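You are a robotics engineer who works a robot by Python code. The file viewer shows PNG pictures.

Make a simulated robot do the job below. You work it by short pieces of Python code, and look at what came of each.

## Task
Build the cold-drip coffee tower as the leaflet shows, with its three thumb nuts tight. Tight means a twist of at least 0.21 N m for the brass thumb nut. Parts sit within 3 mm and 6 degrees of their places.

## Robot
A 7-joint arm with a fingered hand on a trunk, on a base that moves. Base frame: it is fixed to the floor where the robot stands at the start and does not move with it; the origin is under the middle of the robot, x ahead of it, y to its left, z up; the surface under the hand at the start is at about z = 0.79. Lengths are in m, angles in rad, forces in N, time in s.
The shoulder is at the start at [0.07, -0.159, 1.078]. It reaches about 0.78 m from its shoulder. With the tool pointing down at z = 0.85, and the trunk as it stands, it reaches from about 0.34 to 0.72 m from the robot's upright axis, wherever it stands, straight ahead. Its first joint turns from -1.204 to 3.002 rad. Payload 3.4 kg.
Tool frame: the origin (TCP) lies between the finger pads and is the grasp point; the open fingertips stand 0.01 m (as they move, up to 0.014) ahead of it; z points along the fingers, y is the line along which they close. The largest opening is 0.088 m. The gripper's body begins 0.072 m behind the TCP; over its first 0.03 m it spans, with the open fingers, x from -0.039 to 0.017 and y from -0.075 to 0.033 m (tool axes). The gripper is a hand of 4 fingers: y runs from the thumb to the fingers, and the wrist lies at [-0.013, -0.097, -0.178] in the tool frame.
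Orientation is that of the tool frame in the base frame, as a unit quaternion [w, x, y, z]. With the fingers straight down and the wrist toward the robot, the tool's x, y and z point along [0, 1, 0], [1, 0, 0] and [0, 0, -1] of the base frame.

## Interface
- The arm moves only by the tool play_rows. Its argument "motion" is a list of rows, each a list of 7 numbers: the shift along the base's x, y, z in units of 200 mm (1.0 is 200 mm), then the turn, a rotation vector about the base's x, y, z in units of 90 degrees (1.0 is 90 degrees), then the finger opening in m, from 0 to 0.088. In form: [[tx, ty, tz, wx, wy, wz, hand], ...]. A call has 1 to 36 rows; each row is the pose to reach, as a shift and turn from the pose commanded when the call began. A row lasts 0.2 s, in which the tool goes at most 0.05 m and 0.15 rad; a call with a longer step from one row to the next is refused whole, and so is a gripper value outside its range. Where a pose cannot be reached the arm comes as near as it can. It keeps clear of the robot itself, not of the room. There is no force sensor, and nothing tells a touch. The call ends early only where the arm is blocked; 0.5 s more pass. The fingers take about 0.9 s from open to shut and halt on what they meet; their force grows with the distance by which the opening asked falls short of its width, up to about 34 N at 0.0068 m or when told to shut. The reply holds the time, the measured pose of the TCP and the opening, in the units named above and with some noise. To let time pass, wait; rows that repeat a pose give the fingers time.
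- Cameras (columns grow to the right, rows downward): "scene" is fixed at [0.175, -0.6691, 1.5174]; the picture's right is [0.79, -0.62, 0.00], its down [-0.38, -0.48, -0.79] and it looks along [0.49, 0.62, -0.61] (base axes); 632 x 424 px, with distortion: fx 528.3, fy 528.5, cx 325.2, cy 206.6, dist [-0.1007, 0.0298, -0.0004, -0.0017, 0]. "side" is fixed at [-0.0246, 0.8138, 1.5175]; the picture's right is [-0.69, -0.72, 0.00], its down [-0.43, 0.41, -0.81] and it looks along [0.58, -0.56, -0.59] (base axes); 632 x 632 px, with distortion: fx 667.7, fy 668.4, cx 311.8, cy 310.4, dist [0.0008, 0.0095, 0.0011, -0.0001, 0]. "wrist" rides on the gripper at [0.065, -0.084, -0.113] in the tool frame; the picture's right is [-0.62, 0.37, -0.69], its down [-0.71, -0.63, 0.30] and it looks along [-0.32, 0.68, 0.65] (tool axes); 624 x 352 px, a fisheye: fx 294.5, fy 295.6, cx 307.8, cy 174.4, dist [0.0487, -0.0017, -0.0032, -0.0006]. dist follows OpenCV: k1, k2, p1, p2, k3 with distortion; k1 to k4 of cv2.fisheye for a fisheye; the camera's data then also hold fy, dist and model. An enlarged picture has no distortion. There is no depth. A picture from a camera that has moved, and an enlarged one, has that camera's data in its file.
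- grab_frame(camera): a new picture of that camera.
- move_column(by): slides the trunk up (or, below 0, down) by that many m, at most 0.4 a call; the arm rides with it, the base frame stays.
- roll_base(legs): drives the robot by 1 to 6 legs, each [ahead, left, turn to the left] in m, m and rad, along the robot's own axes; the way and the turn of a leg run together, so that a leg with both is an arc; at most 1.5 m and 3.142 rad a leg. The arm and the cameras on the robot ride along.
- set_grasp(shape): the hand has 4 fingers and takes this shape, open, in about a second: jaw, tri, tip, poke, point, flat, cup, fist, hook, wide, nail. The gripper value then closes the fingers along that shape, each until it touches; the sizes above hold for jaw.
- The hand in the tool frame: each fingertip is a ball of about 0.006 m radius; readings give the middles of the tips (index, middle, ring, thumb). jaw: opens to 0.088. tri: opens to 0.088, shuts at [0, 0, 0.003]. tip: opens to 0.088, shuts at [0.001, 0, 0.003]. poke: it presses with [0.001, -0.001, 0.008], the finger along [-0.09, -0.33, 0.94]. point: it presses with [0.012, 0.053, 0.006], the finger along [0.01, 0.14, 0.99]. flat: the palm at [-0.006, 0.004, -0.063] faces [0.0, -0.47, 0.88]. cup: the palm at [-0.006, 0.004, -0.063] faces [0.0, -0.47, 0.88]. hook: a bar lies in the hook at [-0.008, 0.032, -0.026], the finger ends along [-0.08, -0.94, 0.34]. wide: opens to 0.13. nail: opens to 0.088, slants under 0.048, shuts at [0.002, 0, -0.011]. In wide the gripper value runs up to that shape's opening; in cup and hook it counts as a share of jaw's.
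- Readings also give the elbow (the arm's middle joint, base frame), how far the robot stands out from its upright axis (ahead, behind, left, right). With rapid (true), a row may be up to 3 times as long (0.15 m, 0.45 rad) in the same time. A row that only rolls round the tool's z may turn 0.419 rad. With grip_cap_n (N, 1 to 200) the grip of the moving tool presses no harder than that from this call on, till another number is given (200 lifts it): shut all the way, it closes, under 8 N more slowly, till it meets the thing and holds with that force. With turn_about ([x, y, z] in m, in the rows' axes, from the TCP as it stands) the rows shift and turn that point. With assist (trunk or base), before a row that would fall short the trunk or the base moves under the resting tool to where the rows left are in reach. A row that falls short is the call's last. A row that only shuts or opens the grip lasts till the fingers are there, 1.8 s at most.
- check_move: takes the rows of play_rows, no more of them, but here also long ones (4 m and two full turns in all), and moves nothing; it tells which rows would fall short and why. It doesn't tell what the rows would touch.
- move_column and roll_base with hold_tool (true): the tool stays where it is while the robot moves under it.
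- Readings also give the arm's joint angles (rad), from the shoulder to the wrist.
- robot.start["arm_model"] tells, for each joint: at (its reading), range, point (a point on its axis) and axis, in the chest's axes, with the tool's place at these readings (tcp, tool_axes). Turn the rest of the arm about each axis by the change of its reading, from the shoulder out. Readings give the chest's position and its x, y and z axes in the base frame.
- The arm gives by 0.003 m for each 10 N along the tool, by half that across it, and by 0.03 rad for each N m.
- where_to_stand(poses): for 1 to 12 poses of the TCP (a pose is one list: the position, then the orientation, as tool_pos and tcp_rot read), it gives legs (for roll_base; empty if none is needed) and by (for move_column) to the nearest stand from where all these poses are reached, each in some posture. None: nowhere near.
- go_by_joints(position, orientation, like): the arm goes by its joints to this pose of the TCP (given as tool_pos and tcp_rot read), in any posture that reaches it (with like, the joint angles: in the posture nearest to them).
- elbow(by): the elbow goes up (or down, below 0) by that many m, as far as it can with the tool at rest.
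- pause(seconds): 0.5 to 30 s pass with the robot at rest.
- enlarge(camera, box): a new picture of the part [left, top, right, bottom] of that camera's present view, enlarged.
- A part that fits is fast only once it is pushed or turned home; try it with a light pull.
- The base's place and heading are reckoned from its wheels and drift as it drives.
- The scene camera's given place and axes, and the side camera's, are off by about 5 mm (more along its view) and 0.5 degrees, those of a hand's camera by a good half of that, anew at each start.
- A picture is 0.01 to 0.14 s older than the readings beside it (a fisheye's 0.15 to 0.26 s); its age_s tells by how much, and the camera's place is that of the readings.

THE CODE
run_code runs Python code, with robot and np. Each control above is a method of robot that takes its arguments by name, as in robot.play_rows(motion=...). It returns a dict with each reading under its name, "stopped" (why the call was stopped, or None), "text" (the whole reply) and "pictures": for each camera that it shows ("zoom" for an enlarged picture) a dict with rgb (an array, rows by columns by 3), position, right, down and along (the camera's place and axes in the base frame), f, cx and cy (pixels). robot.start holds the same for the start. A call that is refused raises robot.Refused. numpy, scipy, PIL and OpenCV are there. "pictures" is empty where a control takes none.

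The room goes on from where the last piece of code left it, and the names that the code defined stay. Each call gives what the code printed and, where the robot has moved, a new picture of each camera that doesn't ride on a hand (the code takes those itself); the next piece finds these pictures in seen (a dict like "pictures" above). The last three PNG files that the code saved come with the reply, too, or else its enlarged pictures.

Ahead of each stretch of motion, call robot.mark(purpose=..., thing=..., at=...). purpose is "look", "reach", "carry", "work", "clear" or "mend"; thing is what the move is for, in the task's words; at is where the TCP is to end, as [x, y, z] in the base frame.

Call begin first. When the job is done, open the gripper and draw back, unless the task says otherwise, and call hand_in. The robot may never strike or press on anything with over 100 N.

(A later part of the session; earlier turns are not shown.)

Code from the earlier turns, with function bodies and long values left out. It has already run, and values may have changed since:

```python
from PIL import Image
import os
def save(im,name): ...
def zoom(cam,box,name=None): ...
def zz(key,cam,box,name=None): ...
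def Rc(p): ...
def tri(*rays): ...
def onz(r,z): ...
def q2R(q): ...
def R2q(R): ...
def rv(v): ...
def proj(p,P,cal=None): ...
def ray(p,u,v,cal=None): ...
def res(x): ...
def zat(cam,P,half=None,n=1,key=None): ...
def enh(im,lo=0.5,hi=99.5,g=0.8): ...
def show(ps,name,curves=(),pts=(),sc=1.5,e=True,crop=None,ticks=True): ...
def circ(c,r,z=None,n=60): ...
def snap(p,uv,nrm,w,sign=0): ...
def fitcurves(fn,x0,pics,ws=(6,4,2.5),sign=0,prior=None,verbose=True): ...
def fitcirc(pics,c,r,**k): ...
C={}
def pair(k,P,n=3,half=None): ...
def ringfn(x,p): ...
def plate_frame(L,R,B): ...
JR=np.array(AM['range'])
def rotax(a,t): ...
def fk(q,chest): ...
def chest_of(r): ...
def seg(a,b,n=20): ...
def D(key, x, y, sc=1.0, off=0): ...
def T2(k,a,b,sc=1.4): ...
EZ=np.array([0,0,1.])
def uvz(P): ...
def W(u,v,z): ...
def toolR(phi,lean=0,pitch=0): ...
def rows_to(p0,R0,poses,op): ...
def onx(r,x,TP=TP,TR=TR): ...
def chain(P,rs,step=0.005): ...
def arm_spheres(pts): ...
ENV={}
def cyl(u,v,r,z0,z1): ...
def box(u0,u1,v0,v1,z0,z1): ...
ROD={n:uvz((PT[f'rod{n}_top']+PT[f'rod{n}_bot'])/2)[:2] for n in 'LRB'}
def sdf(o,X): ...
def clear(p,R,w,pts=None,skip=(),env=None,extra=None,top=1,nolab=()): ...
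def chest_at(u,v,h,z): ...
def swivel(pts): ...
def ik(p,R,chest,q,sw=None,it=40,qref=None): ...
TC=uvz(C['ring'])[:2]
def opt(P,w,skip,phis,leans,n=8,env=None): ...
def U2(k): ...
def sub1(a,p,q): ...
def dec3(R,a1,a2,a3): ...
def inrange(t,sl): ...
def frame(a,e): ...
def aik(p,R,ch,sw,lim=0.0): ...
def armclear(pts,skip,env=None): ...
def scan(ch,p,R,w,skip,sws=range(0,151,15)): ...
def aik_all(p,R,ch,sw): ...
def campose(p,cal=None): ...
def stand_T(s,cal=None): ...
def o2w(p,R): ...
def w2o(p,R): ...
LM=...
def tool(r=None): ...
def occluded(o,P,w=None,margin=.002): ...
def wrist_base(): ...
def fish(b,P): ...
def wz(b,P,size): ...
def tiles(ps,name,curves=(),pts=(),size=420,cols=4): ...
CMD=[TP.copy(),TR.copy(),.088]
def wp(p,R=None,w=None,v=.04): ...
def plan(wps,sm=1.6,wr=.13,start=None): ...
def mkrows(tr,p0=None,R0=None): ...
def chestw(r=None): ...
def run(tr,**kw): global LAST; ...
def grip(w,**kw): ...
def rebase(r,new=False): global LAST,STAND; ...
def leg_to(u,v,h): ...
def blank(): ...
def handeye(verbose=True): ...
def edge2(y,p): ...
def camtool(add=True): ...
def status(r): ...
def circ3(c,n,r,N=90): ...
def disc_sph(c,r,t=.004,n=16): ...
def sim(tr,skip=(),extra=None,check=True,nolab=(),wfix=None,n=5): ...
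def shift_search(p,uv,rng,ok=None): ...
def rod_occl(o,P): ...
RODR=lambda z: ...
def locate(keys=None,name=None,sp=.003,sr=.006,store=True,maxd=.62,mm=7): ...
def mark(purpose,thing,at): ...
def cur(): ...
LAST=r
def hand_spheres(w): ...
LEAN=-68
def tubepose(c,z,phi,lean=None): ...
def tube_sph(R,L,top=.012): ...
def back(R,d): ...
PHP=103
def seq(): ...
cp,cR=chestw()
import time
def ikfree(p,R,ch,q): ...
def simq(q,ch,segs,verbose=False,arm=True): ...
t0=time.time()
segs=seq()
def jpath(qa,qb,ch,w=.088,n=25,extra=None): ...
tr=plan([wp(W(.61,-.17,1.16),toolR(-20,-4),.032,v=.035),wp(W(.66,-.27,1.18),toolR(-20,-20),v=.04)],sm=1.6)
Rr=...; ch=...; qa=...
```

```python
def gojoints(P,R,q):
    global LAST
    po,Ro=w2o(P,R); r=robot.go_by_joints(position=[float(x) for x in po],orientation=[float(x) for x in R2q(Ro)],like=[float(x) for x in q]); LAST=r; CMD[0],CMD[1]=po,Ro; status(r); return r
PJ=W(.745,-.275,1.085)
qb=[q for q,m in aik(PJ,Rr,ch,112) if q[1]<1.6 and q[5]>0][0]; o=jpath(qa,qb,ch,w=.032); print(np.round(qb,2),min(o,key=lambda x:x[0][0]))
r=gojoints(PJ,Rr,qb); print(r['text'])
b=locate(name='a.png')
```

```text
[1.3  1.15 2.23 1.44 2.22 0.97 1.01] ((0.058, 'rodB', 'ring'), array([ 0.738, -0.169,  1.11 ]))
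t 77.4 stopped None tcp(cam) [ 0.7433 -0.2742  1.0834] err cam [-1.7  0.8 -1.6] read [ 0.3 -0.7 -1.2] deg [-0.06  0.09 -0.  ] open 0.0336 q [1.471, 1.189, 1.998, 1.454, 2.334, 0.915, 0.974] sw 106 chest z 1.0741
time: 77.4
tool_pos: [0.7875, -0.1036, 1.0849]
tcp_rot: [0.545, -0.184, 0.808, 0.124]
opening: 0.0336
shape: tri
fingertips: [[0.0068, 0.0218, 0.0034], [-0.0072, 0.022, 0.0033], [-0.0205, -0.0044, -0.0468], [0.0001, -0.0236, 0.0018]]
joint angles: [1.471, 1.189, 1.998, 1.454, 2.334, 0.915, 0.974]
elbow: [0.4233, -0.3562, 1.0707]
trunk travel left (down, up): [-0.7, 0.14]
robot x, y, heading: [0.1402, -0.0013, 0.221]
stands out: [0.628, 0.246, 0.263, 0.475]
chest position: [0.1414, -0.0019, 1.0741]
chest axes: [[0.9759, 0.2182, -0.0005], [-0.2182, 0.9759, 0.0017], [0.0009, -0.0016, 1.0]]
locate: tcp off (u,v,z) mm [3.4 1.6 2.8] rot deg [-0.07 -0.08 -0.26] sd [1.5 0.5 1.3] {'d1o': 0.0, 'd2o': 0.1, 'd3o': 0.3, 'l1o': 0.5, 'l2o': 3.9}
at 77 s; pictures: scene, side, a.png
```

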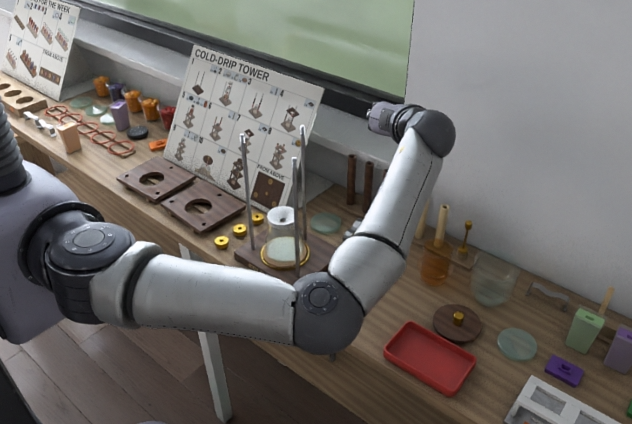

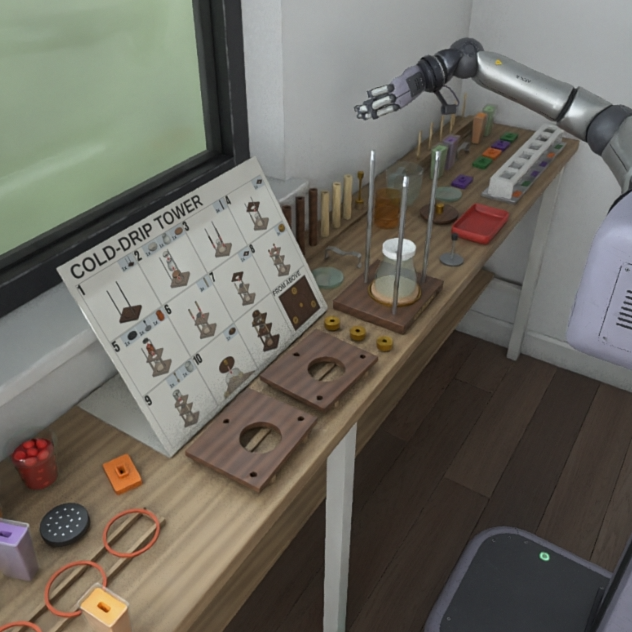

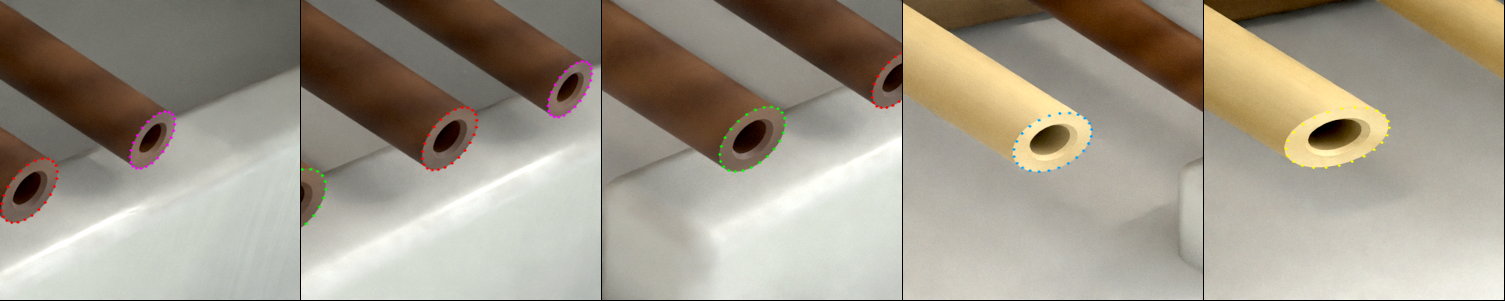

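```python
handeye()
pk,Rk=tubepose(C['d3o'],.912,PHP); pre=pk+back(Rk,.03)+[0,0,.008]
tr=plan([wp(pre+back(Rk,.03)+[0,0,.04],Rk,v=.035),wp(pre,v=.015)],sm=1.6)
def look_tube(k,name='b.png'):
    b=wrist_base(); p,R=o2w(*camtool(False)); tips=[p+R@np.array(t) for t in LAST['fingertips']]
    P=C[k+'o'][:3]; z1=zat('side',P-[0,0,.01]); z0=zat('scene',P-[0,0,.01]); z2=wz(b,(P+p)/2,.05)
    cv=[circ(P,.009,z,n=30) for z in(P[2],P[2]-.012,P[2]-.03)]
    show([z0,z1,z2],name,cv,tips,sc=1.0); return b,z0,z1,z2
if sim(tr):
    r=run(tr); print(r['fingertips']); b,z0,z1,z2=look_tube('d3')
```

```text
wrist [-0.0013  0.001   0.0026 -0.001  -0.0011 -0.0004] glob [ 0.0007 -0.0003  0.0014] s1 [ 0.0009 -0.0007 -0.0018] sd [1.  0.5 0.8 1.  0.6 0.6]
   51.8 [ 0.1 -0.1  0.2] [ 0.11 -0.02  0.  ]
   65.3 [ 0.3 -0.9  1.6] [-0.04 -0.07  0.43]
   70.4 [-0.5 -0.   0.5] [ 0.06 -0.02 -0.11]
   77.4 [-0.4  0.6  0.1] [-0.1  -0.08 -0.26]
9 rows; hand [(0.0195, 'd3', 'middle', 8), (0.0241, 'l1', 'thumb', 8), (0.0272, 'd2', 'middle', 8), (0.0381, 'amber', 'cam', 8), (0.0387, 'sill', 'thumb', 8)] arm (0.127, 'rodR', 5) q [1.13 1.01 1.97 1.36 2.44 0.65 0.61] sw 99 e 0.0001 limit margin 0.42 (5, 8)
check: every row is in reach
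t 80.3 stopped None tcp(cam) [ 0.786  -0.2209  0.92  ] err cam [-1.5  2.2 -0. ] read [ 0.3 -0.3  1. ] deg [-0.11 -0.03 -0.07] open 0.0336 q [1.155, 1.014, 1.937, 1.365, 2.456, 0.648, 0.606] sw 98 chest z 1.0741
[[0.0068, 0.0218, 0.0034], [-0.0072, 0.022, 0.0033], [-0.0205, -0.0044, -0.0468], [0.0001, -0.0236, 0.0018]]
at 80 s; pictures: scene, side, b.png
```

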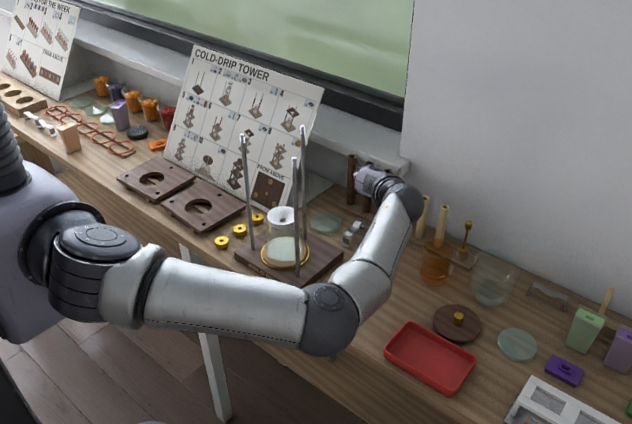

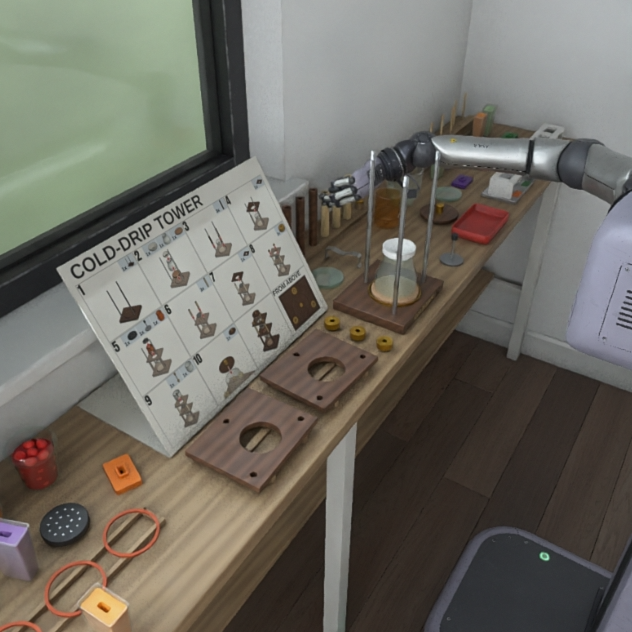

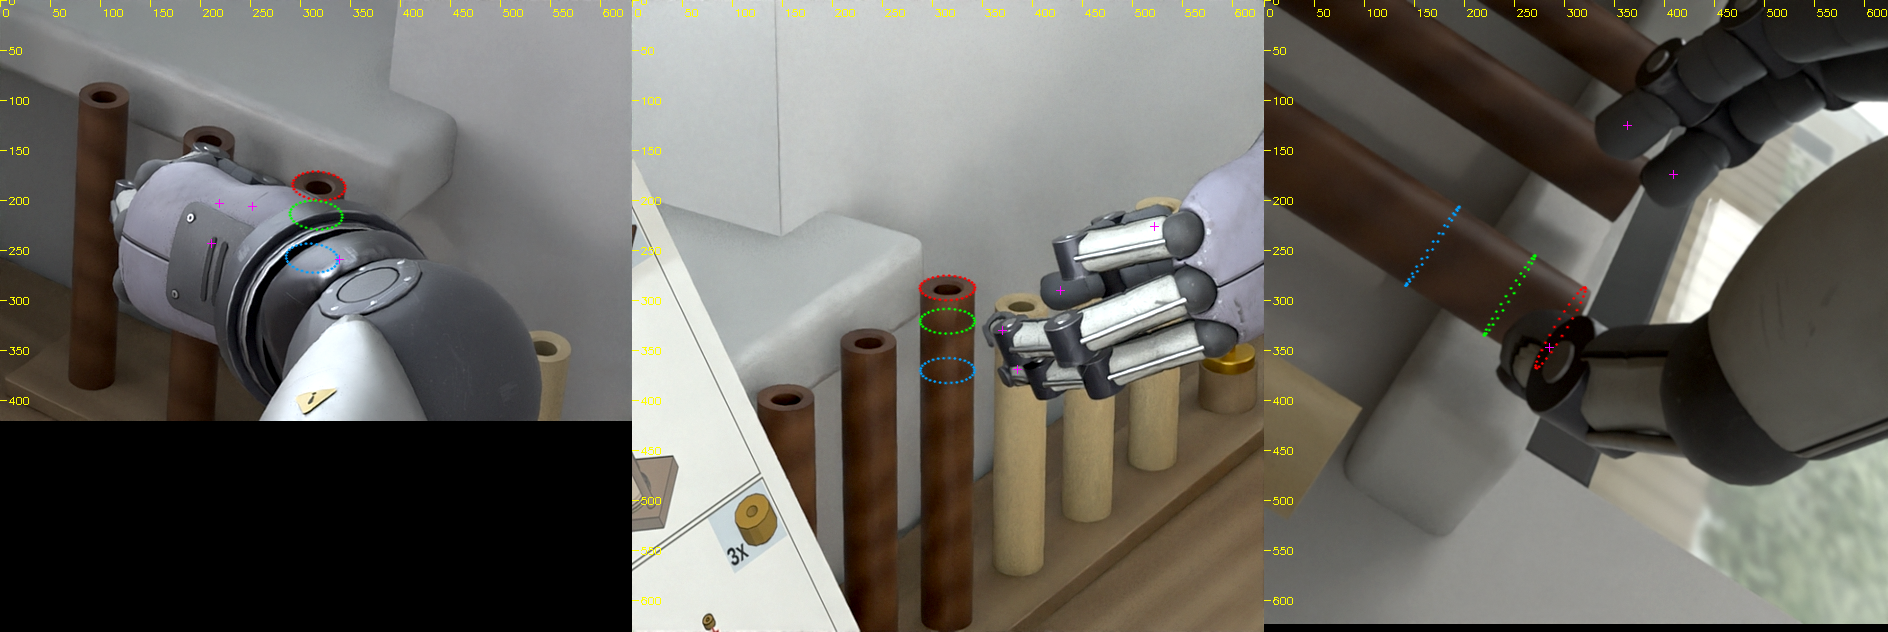

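```python
def sil(p,A,B,r,n=30):
    o,_=campose(p); d=(B-A)/np.linalg.norm(B-A); out=[]
    v=A-o; v=v-d*(v@d); L=np.linalg.norm(v); v/=L; s=np.cross(d,v); c=r/L
    for sg in(1,-1):
        o_=r*(sg*s*np.sqrt(1-c*c)-v*c); out.append(np.linspace(A+o_,B+o_,n))
    return out
def showf(ps,name,fn,pts=(),sc=1.0):
    ims=[]
    for p in ps:
        show(p,'_t.png',fn(p),pts,sc=sc); ims.append(np.array(Image.open('_t.png')))
    os.remove('_t.png'); H=max(i.shape[0] for i in ims); save(np.hstack([np.pad(i,((0,H-i.shape[0]),(0,0),(0,0))) for i in ims]),name)
r=run(plan([wp(pk+W(.0012,-.0015,0),v=.01)],sm=1.2)); 
b,z0,z1,z2=look_tube('d3')
p,R=o2w(*camtool(False)); P=C['d3o'][:3]
x=fitcurves(lambda x,p:sil(p,np.array([x[0],x[1],.905]),np.array([x[0],x[1],.86]),.009),P[:2],[z2],ws=(8,5,3),prior=lambda y:(y-P[:2])/.01)
print('seen minus known',uvz([*(x-P[:2]),0]),'tube in tool',(np.array([*x,p[2]])-p)@R,'tcp z',p[2])
```

```text
t 81.7 stopped None tcp(cam) [ 0.8178 -0.2172  0.9118] err cam [-0.2  0.6 -0.2] read [ 1.  -0.7 -0.4] deg [-0.19  0.01  0.01] open 0.0336 q [1.182, 0.883, 1.941, 1.169, 2.456, 0.707, 0.555] sw 101 chest z 1.0741
fit [ 0.8492 -0.0318] med 0.02 n 61
seen minus known [ 0.0017 -0.0002  0.    ] tube in tool [-0.0015 -0.0005  0.0036] tcp z 0.911848730631405
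at 82 s; pictures: scene, side, b.png
```

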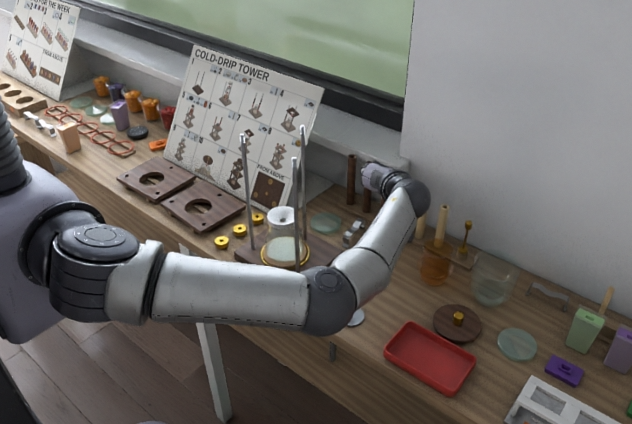

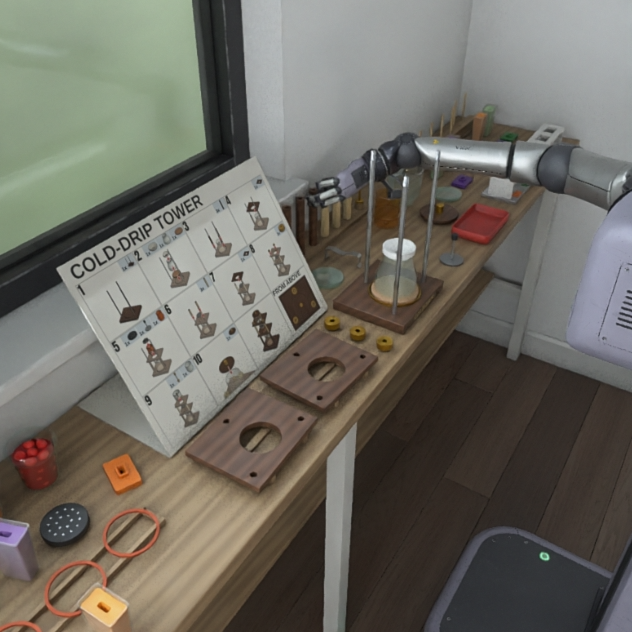

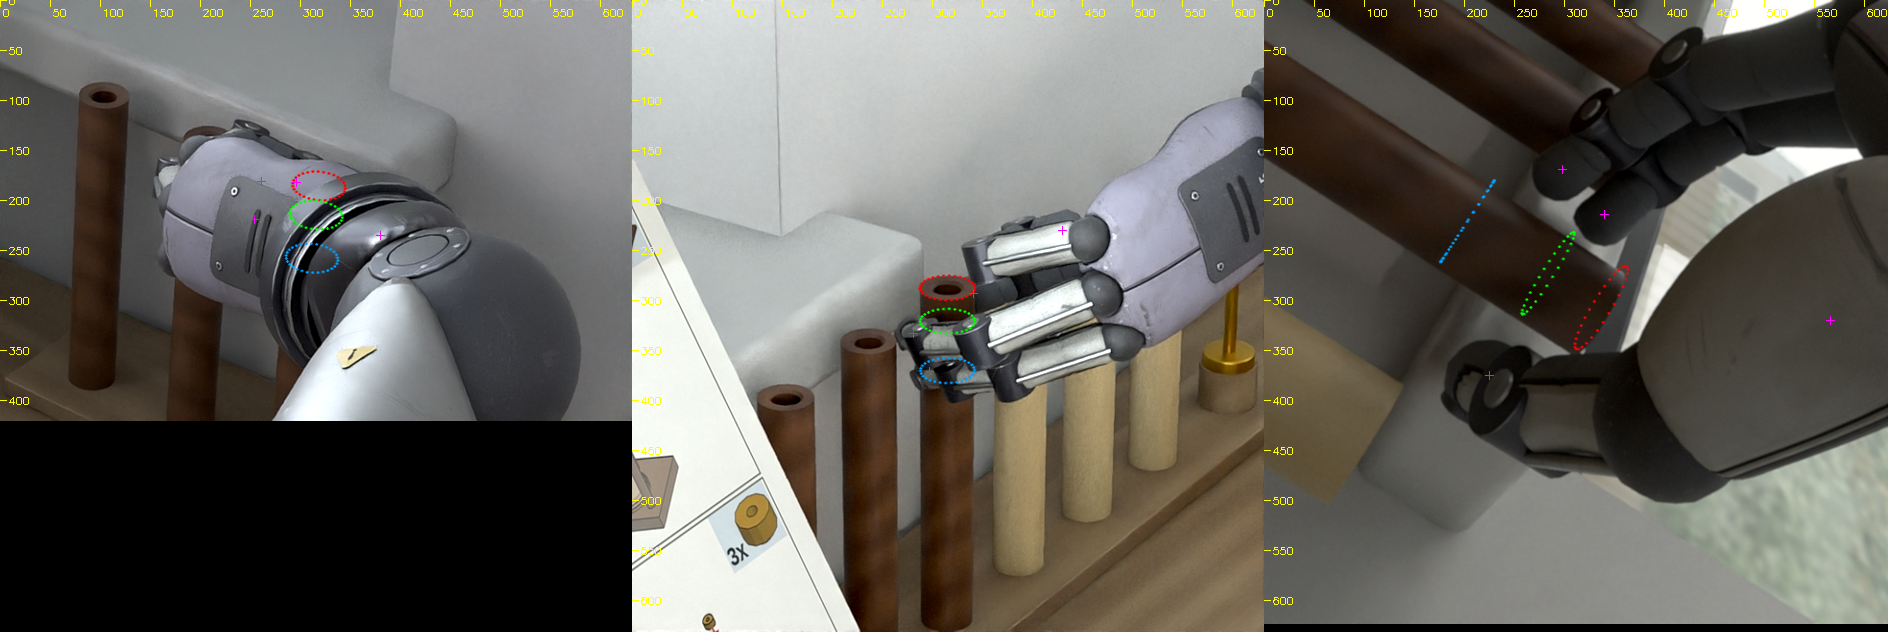

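```python
r=grip(0.0,grip_cap_n=8); print(r['fingertips'])
mark('carry','dark tube',[*W(*ROD['B'],0)[:2],.923])
p,R=cur(); r=run(plan([wp(p+[0,0,.01],v=.006),wp(p+[0,0,.055],v=.014)],sm=1.0)); print(r['fingertips'])
def tube_fn(L):
    def fn(x,p):
        d=np.array([x[3],x[4],1.]); d/=np.linalg.norm(d); B=x[:3]   # x: bottom centre and tilt
        o,_=campose(p); c=circ3(B,x[3:5],.009,48); v=o-B; v-=d*(v@d); v/=np.linalg.norm(v); a=np.arctan2(np.cross(d,v)@(c-B).T,v@(c-B).T); idx=[i for i in np.argsort(a) if abs(a[i])<1.2]
        s=np.cross(d,v); t=np.linspace(-1.2,1.2,16); arc=B+.009*(np.outer(np.cos(t),v)+np.outer(np.sin(t),s))
        return sil(p,B+d*.004,B+d*(L-.03),.009,50)+[arc]
    return fn
p,R=o2w(*camtool(False)); B0=np.array([*C['d3o'][:2],p[2]-.113])
b=wrist_base(); ps=[zat('scene',B0+[0,0,.06],half=60),zat('side',B0+[0,0,.06]),wz(b,B0+[0,0,.06],.075)]
fn=tube_fn(.125); x=fitcurves(fn,[*B0,0,0],ps[1:],ws=(12,8,5,3)); print('bottom in tool',(x[:3]-p)@R,'tilt',np.degrees(uvz([x[3],x[4],0])))
showf(ps,'b.png',lambda p:fn(x,p))
```

```text
t 83.4 stopped None tcp(cam) [ 0.8178 -0.2175  0.9117] err cam [-0.2  0.3 -0.3] read [ 1.  -1.  -0.4] deg [-0.19  0.01 -0.  ] open 0.0129 q [1.182, 0.883, 1.941, 1.169, 2.456, 0.707, 0.555] sw 101 chest z 1.0741
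[[0.0068, 0.0123, 0.0036], [-0.0085, 0.0115, 0.0035], [-0.0213, -0.005, -0.0487], [0.001, -0.0129, 0.0017]]
t 85.1 stopped None tcp(cam) [ 0.8166 -0.2171  0.9674] err cam [-1.4  0.7  0.4] read [-1.8  1.1  1. ] deg [-0.09  0.14  0.08] open 0.0123 q [1.312, 0.915, 1.899, 1.216, 2.403, 0.731, 0.703] sw 101 chest z 1.0741
[[0.007, 0.0108, 0.0032], [-0.0076, 0.0116, 0.0035], [-0.0215, -0.0035, -0.0555], [0.0001, -0.0145, 0.0025]]
fit [ 0.8442 -0.0323  0.854   0.0371 -0.0108] med 0.23 n 230
bottom in tool [0.105  0.0009 0.043 ] tilt [ 1.9383 -1.0678  0.    ]
at 85 s; pictures: scene, side, b.png
```

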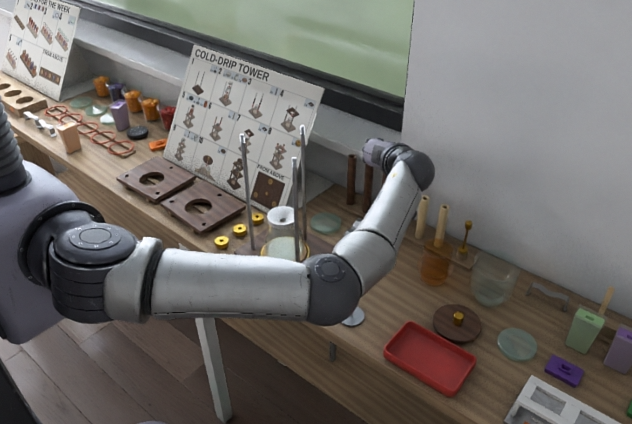

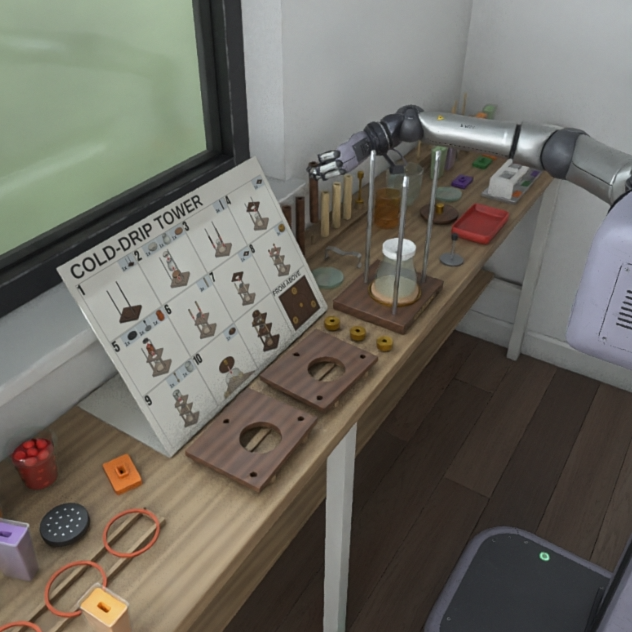

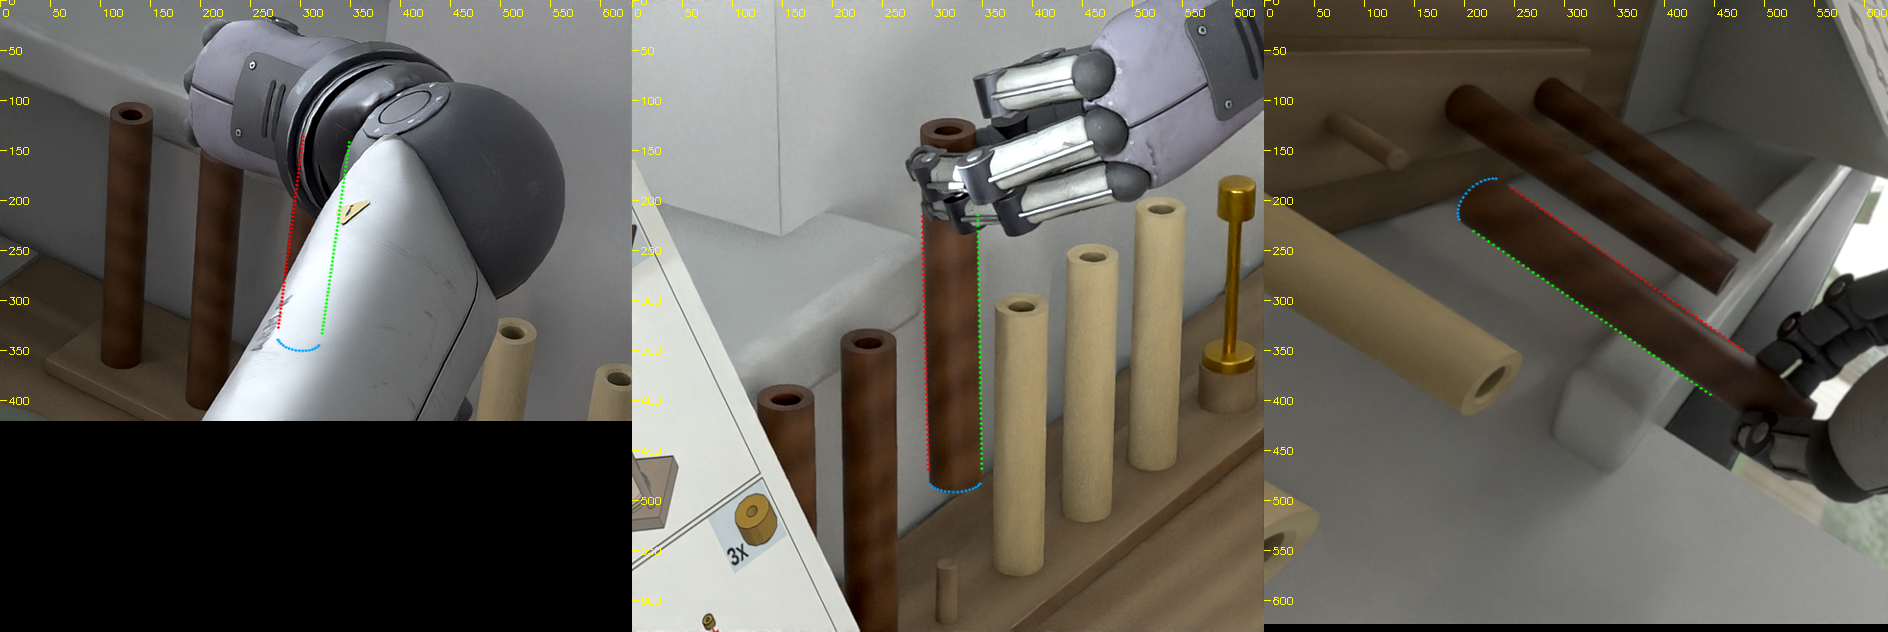

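```python
def minrot(a,b):
    a=a/np.linalg.norm(a); v=np.cross(a,b); s=np.linalg.norm(v); return np.eye(3) if s<1e-9 else rv(v/s*np.arctan2(s,a@b))
def inhand(x,p,R):
    d=np.array([x[3],x[4],1.]); d/=np.linalg.norm(d); return (x[:3]-p)@R,d@R
def upright(bt,dt,R0,B):
    R=minrot(R0@dt,EZ)@R0; return B-R@bt,R
def held_tube(bt,dt,L): return np.array([[*(bt+dt*t),.009] for t in np.linspace(.009,L-.009,14)])
ENV.pop('d3'); LM.pop('d3o')
bt,dt=inhand(x,p,R)
ph,Rh=upright(bt,dt,toolR(130,LEAN),W(*ROD['B'],1.082))
p,R=cur()
tr=plan([wp(p+back(R,.02)+[0,0,.08],v=.03),wp(p+back(R,.05)+[0,0,.2],toolR(112,LEAN),v=.04),wp(ph+[0,0,.025]+W(.03,-.02,0),Rh,v=.04),wp(ph+[0,0,.015],v=.02),wp(ph,v=.01)],sm=1.6)
def rod_fn(z0,z1): return lambda x,p:sil(p,np.array([x[0],x[1],z0]),np.array([x[0],x[1],z1]),.004,40)
def measure_hover(n,L,use=(0,1,2),name='b.png',ws=(12,8,5,3),zr=(1.0,1.052)):
    b=wrist_base(); p,R=o2w(*camtool(False)); B0=p+R@bt; d=R@dt; c=B0+[0,0,.012]
    ps=[zat('scene',c,half=60,n=2),zat('side',c,n=2),wz(b,c,.075)]; pu=[ps[i] for i in use]
    fn=tube_fn(L); xt=fitcurves(fn,[*B0,d[0]/d[2],d[1]/d[2]],pu,ws=ws,verbose=False)
    rf=rod_fn(*zr); xr=fitcurves(rf,W(*ROD[n],0)[:2],pu,ws=ws,verbose=False)
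    dv=uvz([*(xt[:2]-xr),xt[2]-1.073]); print('tube bottom - rod top mm',np.round(dv*1e3,2),'tilt deg',np.round(np.degrees(uvz([xt[3],xt[4],0]))[:2],2),'rod seen-known',np.round((uvz([*xr,0])[:2]-ROD[n])*1e3,1))
    showf(ps,name,lambda p:fn(xt,p)+rf(xr,p)); return xt,xr,p,R
if sim(tr,extra=held_tube(bt,dt,.125),wfix=.018):
    r=run(tr); print(r['fingertips']); xt,xr,p,R=measure_hover('B',.125,use=(1,2))
```

```text
15 rows; hand [(0.009, 'rodB', 'held', 14), (0.0116, 'sill', 'held', 0), (0.0268, 'l1', 'held', 0), (0.029, 'd2', 'held', 0), (0.0481, 'wall', 'held', 0)] arm (0.128, 'rodR', 0) q [1.73 1.07 2.01 1.6  2.52 1.15 1.06] sw 111 e 0.0 limit margin 0.35 (5, 14)
check: every row is in reach
t 88.5 stopped None tcp(cam) [ 0.6424 -0.136   1.1951] err cam [-1.1  1.6 -0.3] read [0.6 1.3 0.2] deg [0.07 0.07 0.09] open 0.0123 q [1.738, 1.061, 2.004, 1.595, 2.517, 1.155, 1.063] sw 111 chest z 1.0718
[[0.007, 0.0108, 0.0032], [-0.0076, 0.0116, 0.0035], [-0.0215, -0.0035, -0.0555], [0.0001, -0.0139, 0.0015]]
tube bottom - rod top mm [-2.44  5.78 10.19] tilt deg [ 0.33 -3.34] rod seen-known [ 0.6 -1.9]
at 88 s; pictures: scene, side, b.png
```

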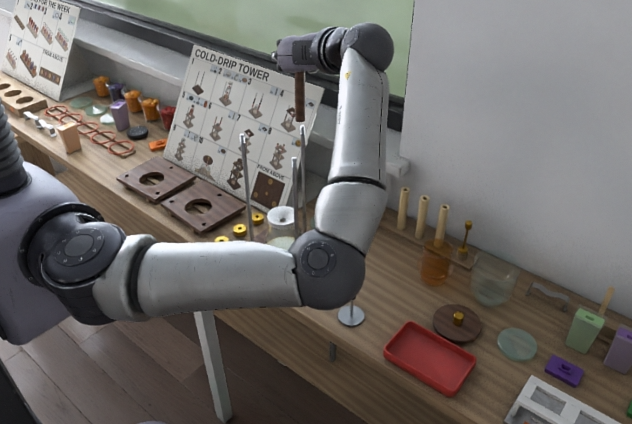

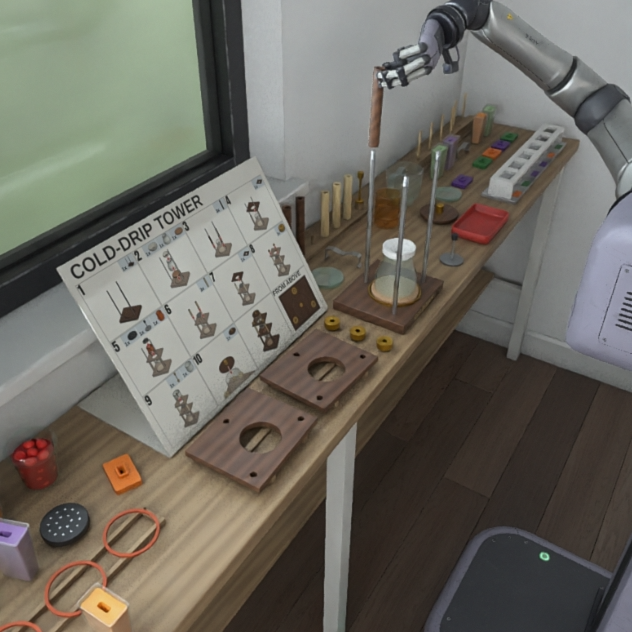

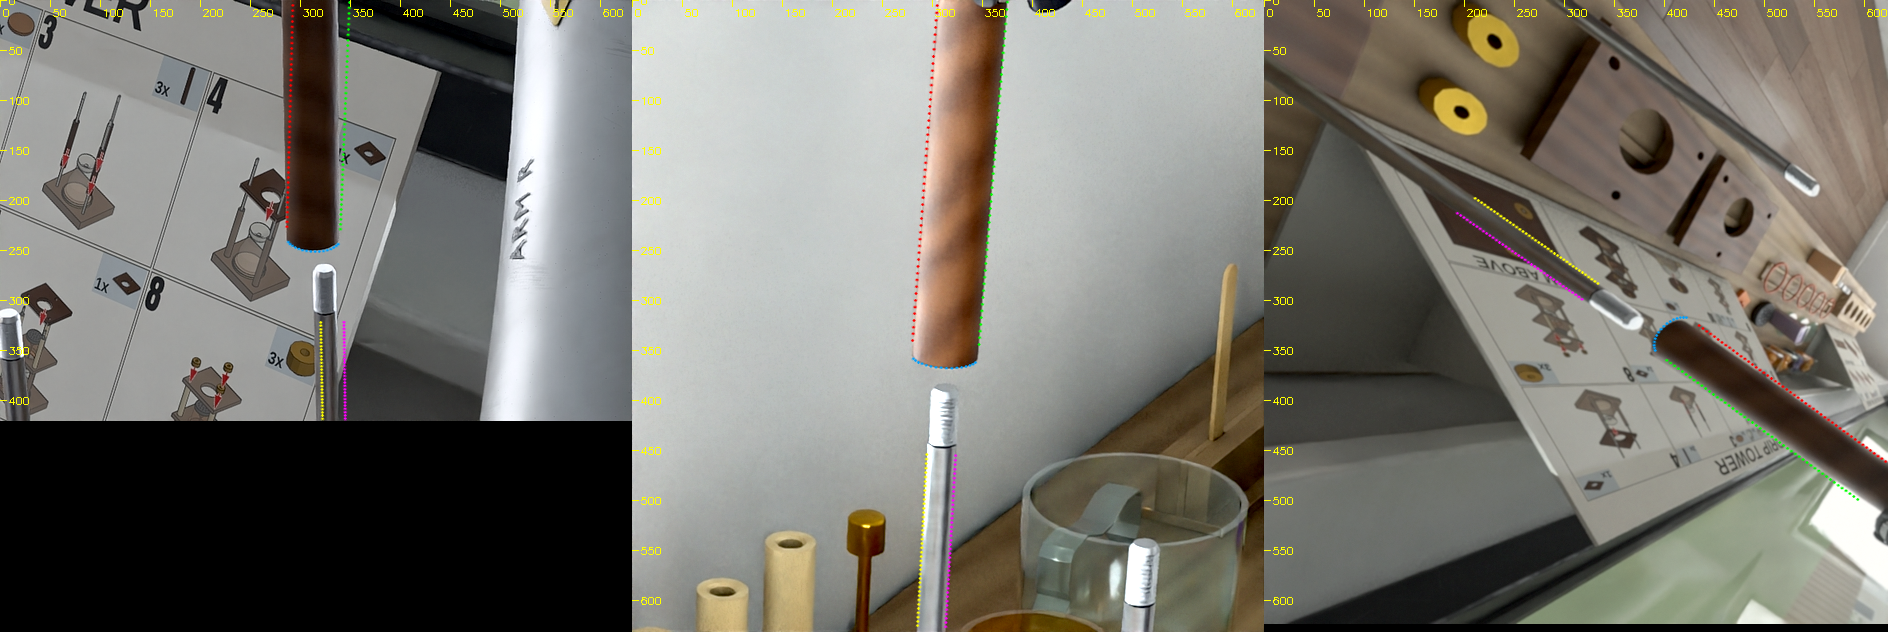

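```python
xt,xr,p,R=measure_hover('B',.125,use=(0,1),ws=(16,10,6,3,2))
print(inhand(xt,p,R),bt,dt)
```

```text
tube bottom - rod top mm [-1.46  3.79 10.58] tilt deg [-0.69 -1.27] rod seen-known [-0.5  0.4]
(array([0.1028, 0.0032, 0.0433]), array([-0.9275, -0.0343, -0.3721])) [0.105  0.0009 0.043 ] [-0.9363 -0.0268 -0.3503]
at 88 s; pictures: b.png
```

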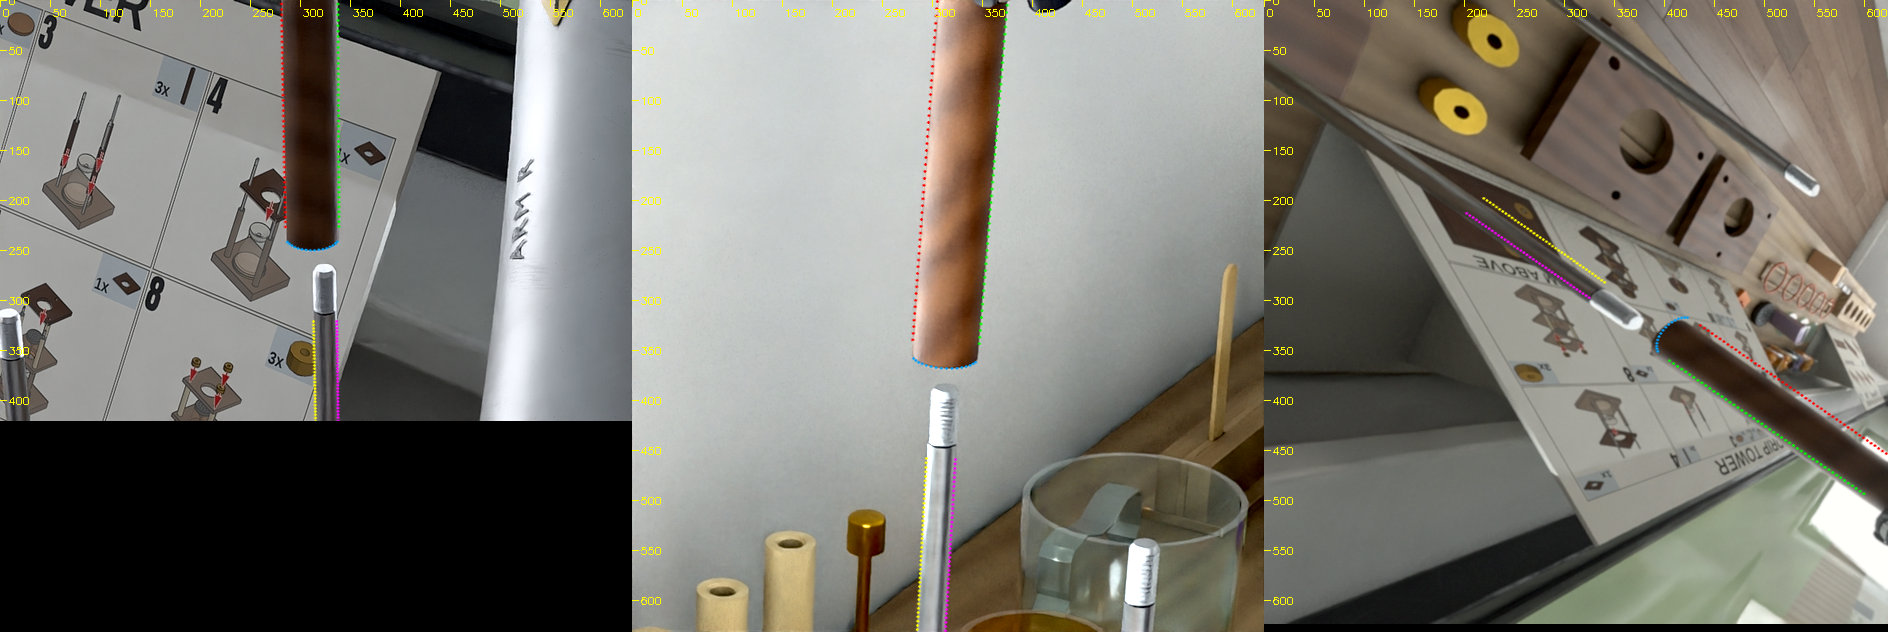

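```python
def correct(xt,xr,zb,gain=1.0,rot=True):
    """new commanded pose that brings the tube's foot over the rod at height zb, upright"""
    p,R=cur(); d=np.array([xt[3],xt[4],1.]); Q=minrot(d,EZ) if rot else np.eye(3); B=xt[:3]; pa,_=o2w(*camtool(False))
    tgt=np.array([B[0]+(xr[0]-B[0])*gain,B[1]+(xr[1]-B[1])*gain,zb])
    return p+(Q@(pa-B)+tgt-pa),Q@R
bt,dt=inhand(xt,p,R)
p1,R1=correct(xt,xr,1.0765)
r=run(plan([wp(p1,R1,v=.004)],sm=1.0))
xt,xr,p,R=measure_hover('B',.125,use=(0,1),ws=(10,6,3,2))
```

```text
t 89.4 stopped None tcp(cam) [ 0.6465 -0.1402  1.1891] err cam [ 0.3 -1.3  0.8] read [ 0.9 -1.5  1.1] deg [ 0.32 -0.21  0.19] open 0.0123 q [1.735, 1.058, 1.993, 1.581, 2.51, 1.173, 1.056] sw 110 chest z 1.0718
tube bottom - rod top mm [ 1.06 -0.2   3.31] tilt deg [-0.2  -0.19] rod seen-known [-0.5  0.3]
at 89 s; pictures: scene, side, b.png
```

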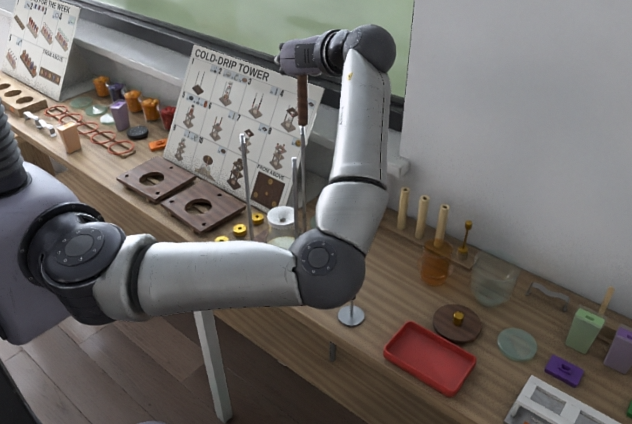

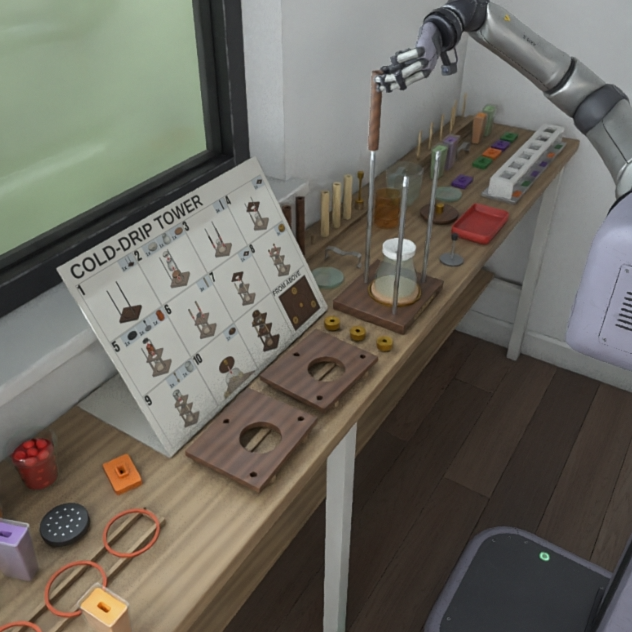

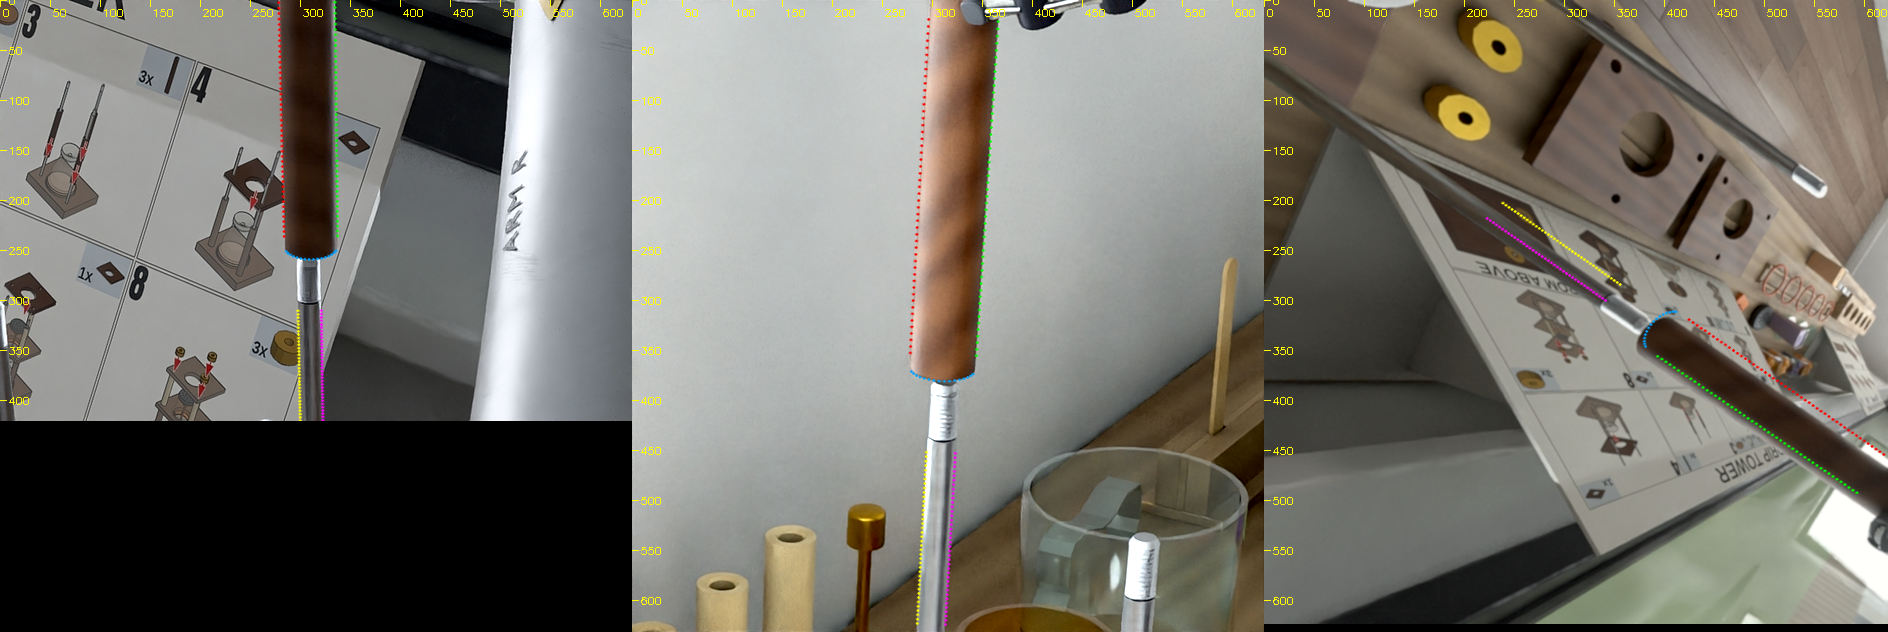

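```python
bt,dt=inhand(xt,p,R); p,R=cur()
r=run(plan([wp(p+W(-.0006,0,-.003),v=.003),wp(p+W(-.0006,0,-.018),v=.005)],sm=1.0)); print(r['fingertips'])
xt,xr,p,R=measure_hover('B',.125,use=(0,1),ws=(10,6,3,2),zr=(1.0,1.045)); print(inhand(xt,p,R)[0]-bt)
```

```text
t 91.0 stopped None tcp(cam) [ 0.6457 -0.1385  1.1707] err cam [0.1 0.4 0.3] read [ 0.9 -0.8 -0.5] deg [ 0.32 -0.15  0.12] open 0.0123 q [1.698, 1.089, 1.984, 1.628, 2.517, 1.14, 1.025] sw 109 chest z 1.0718
[[0.007, 0.0108, 0.0032], [-0.0076, 0.0116, 0.0035], [-0.0215, -0.0035, -0.0555], [0.0001, -0.0139, 0.0015]]
tube bottom - rod top mm [  0.16  -0.33 -14.15] tilt deg [-0.26 -0.11] rod seen-known [-0.4  0.3]
[-0.0005 -0.0015 -0.0013]
at 91 s; pictures: scene, side, b.png
```

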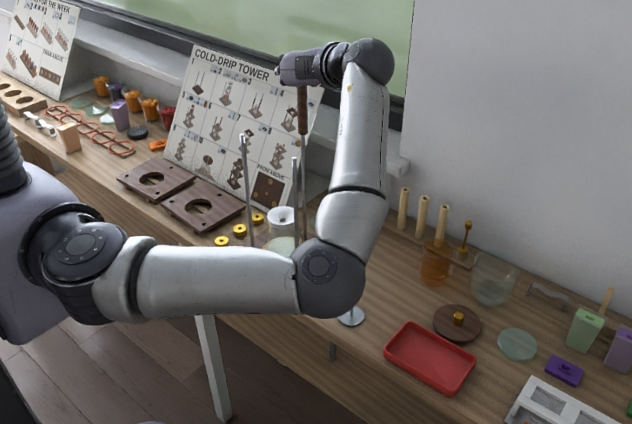

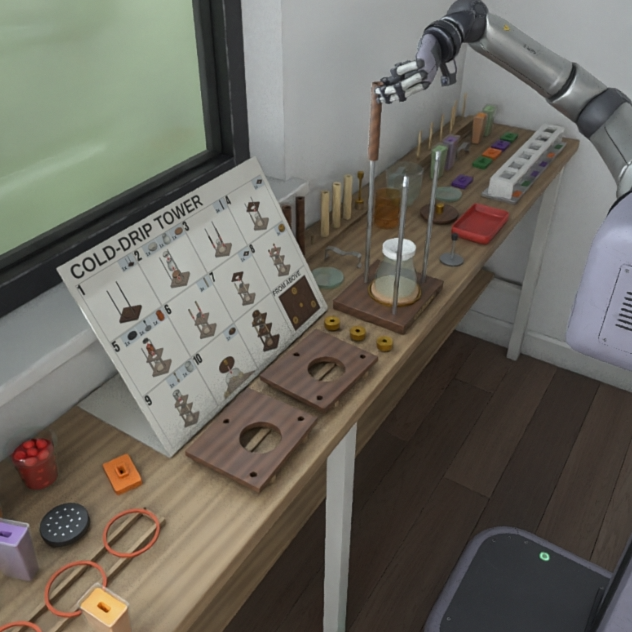

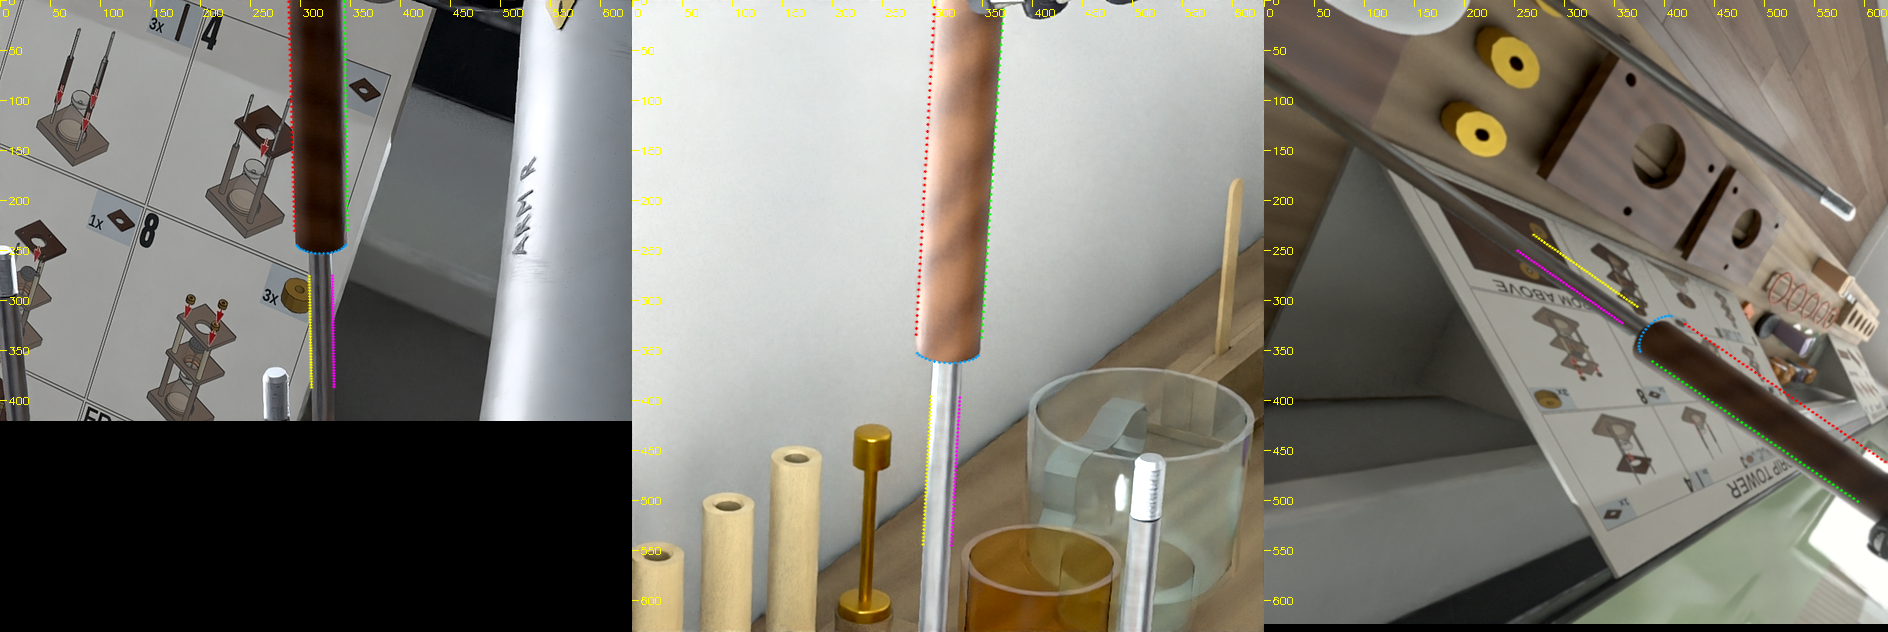

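```python
def rodcheck(name=None,zr=(.99,1.05),use=(0,1)):
    ps=[zat('scene',W(*TC,1.04),half=60),zat('side',W(*TC,1.03),half=60)]; out={}; cv={}
    for n in 'LRB':
        x=fitcurves(rod_fn(*zr),W(*ROD[n],0)[:2],[ps[i] for i in use],ws=(8,5,3,2),verbose=False); out[n]=np.round((uvz([*x,0])[:2]-ROD[n])*1e3,1); cv[n]=x
    print('rods seen-known',out)
    if name: showf(ps,name,lambda p:sum([rod_fn(*zr)(cv[n],p) for n in cv],[]),sc=1.4)
    return cv
p,R=cur(); zrem=xt[2]-.8096; pd=p-[0,0,zrem-.002]
tr=plan([wp(pd,v=.022)],sm=1.2); sim(tr,skip=('rodB',),wfix=.018)
r=run(plan([wp(p-[0,0,.135],v=.02)],sm=1.2),grip_cap_n=5); print(r['fingertips'])
rodcheck('b.png',zr=(.85,.91));
p,R=o2w(*camtool(False)); ps=[zat('scene',p,half=60),zat('side',p),wz(wrist_base(),p,.05)]; show(ps,'a.png',sc=1.0)
```

```text
13 rows; hand [(0.0049, 'funnel', 'index', 12), (0.0128, 'rodR', 'palm', 6), (0.0144, 'carafe2', 'index', 12), (0.0456, 'carafe', 'index', 12), (0.0501, 'filtk', 'cam', 12)] arm (0.07, 'rodR', 8) q [1.16 1.21 1.85 1.79 2.61 0.83 0.41] sw 93 e 0.0001 limit margin 0.26 (5, 12)
check: every row is in reach
t 93.1 stopped None tcp(cam) [ 0.6453 -0.1382  1.0342] err cam [-0.3  0.7 -1.1] read [ 1.1 -0.   0.6] deg [-0.02 -0.01  0.14] open 0.0134 q [1.374, 1.216, 1.943, 1.81, 2.538, 0.944, 0.731] sw 100 chest z 1.0736
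[[0.007, 0.0108, 0.0032], [-0.0076, 0.0116, 0.0035], [-0.0209, -0.0023, -0.0539], [0.0001, -0.0139, 0.0015]]
rods seen-known {'L': array([ 0., -0.]), 'R': array([ 104.7, -261.4]), 'B': array([ 316.6, -596.2])}
at 93 s; pictures: scene, side, b.png, a.png
```

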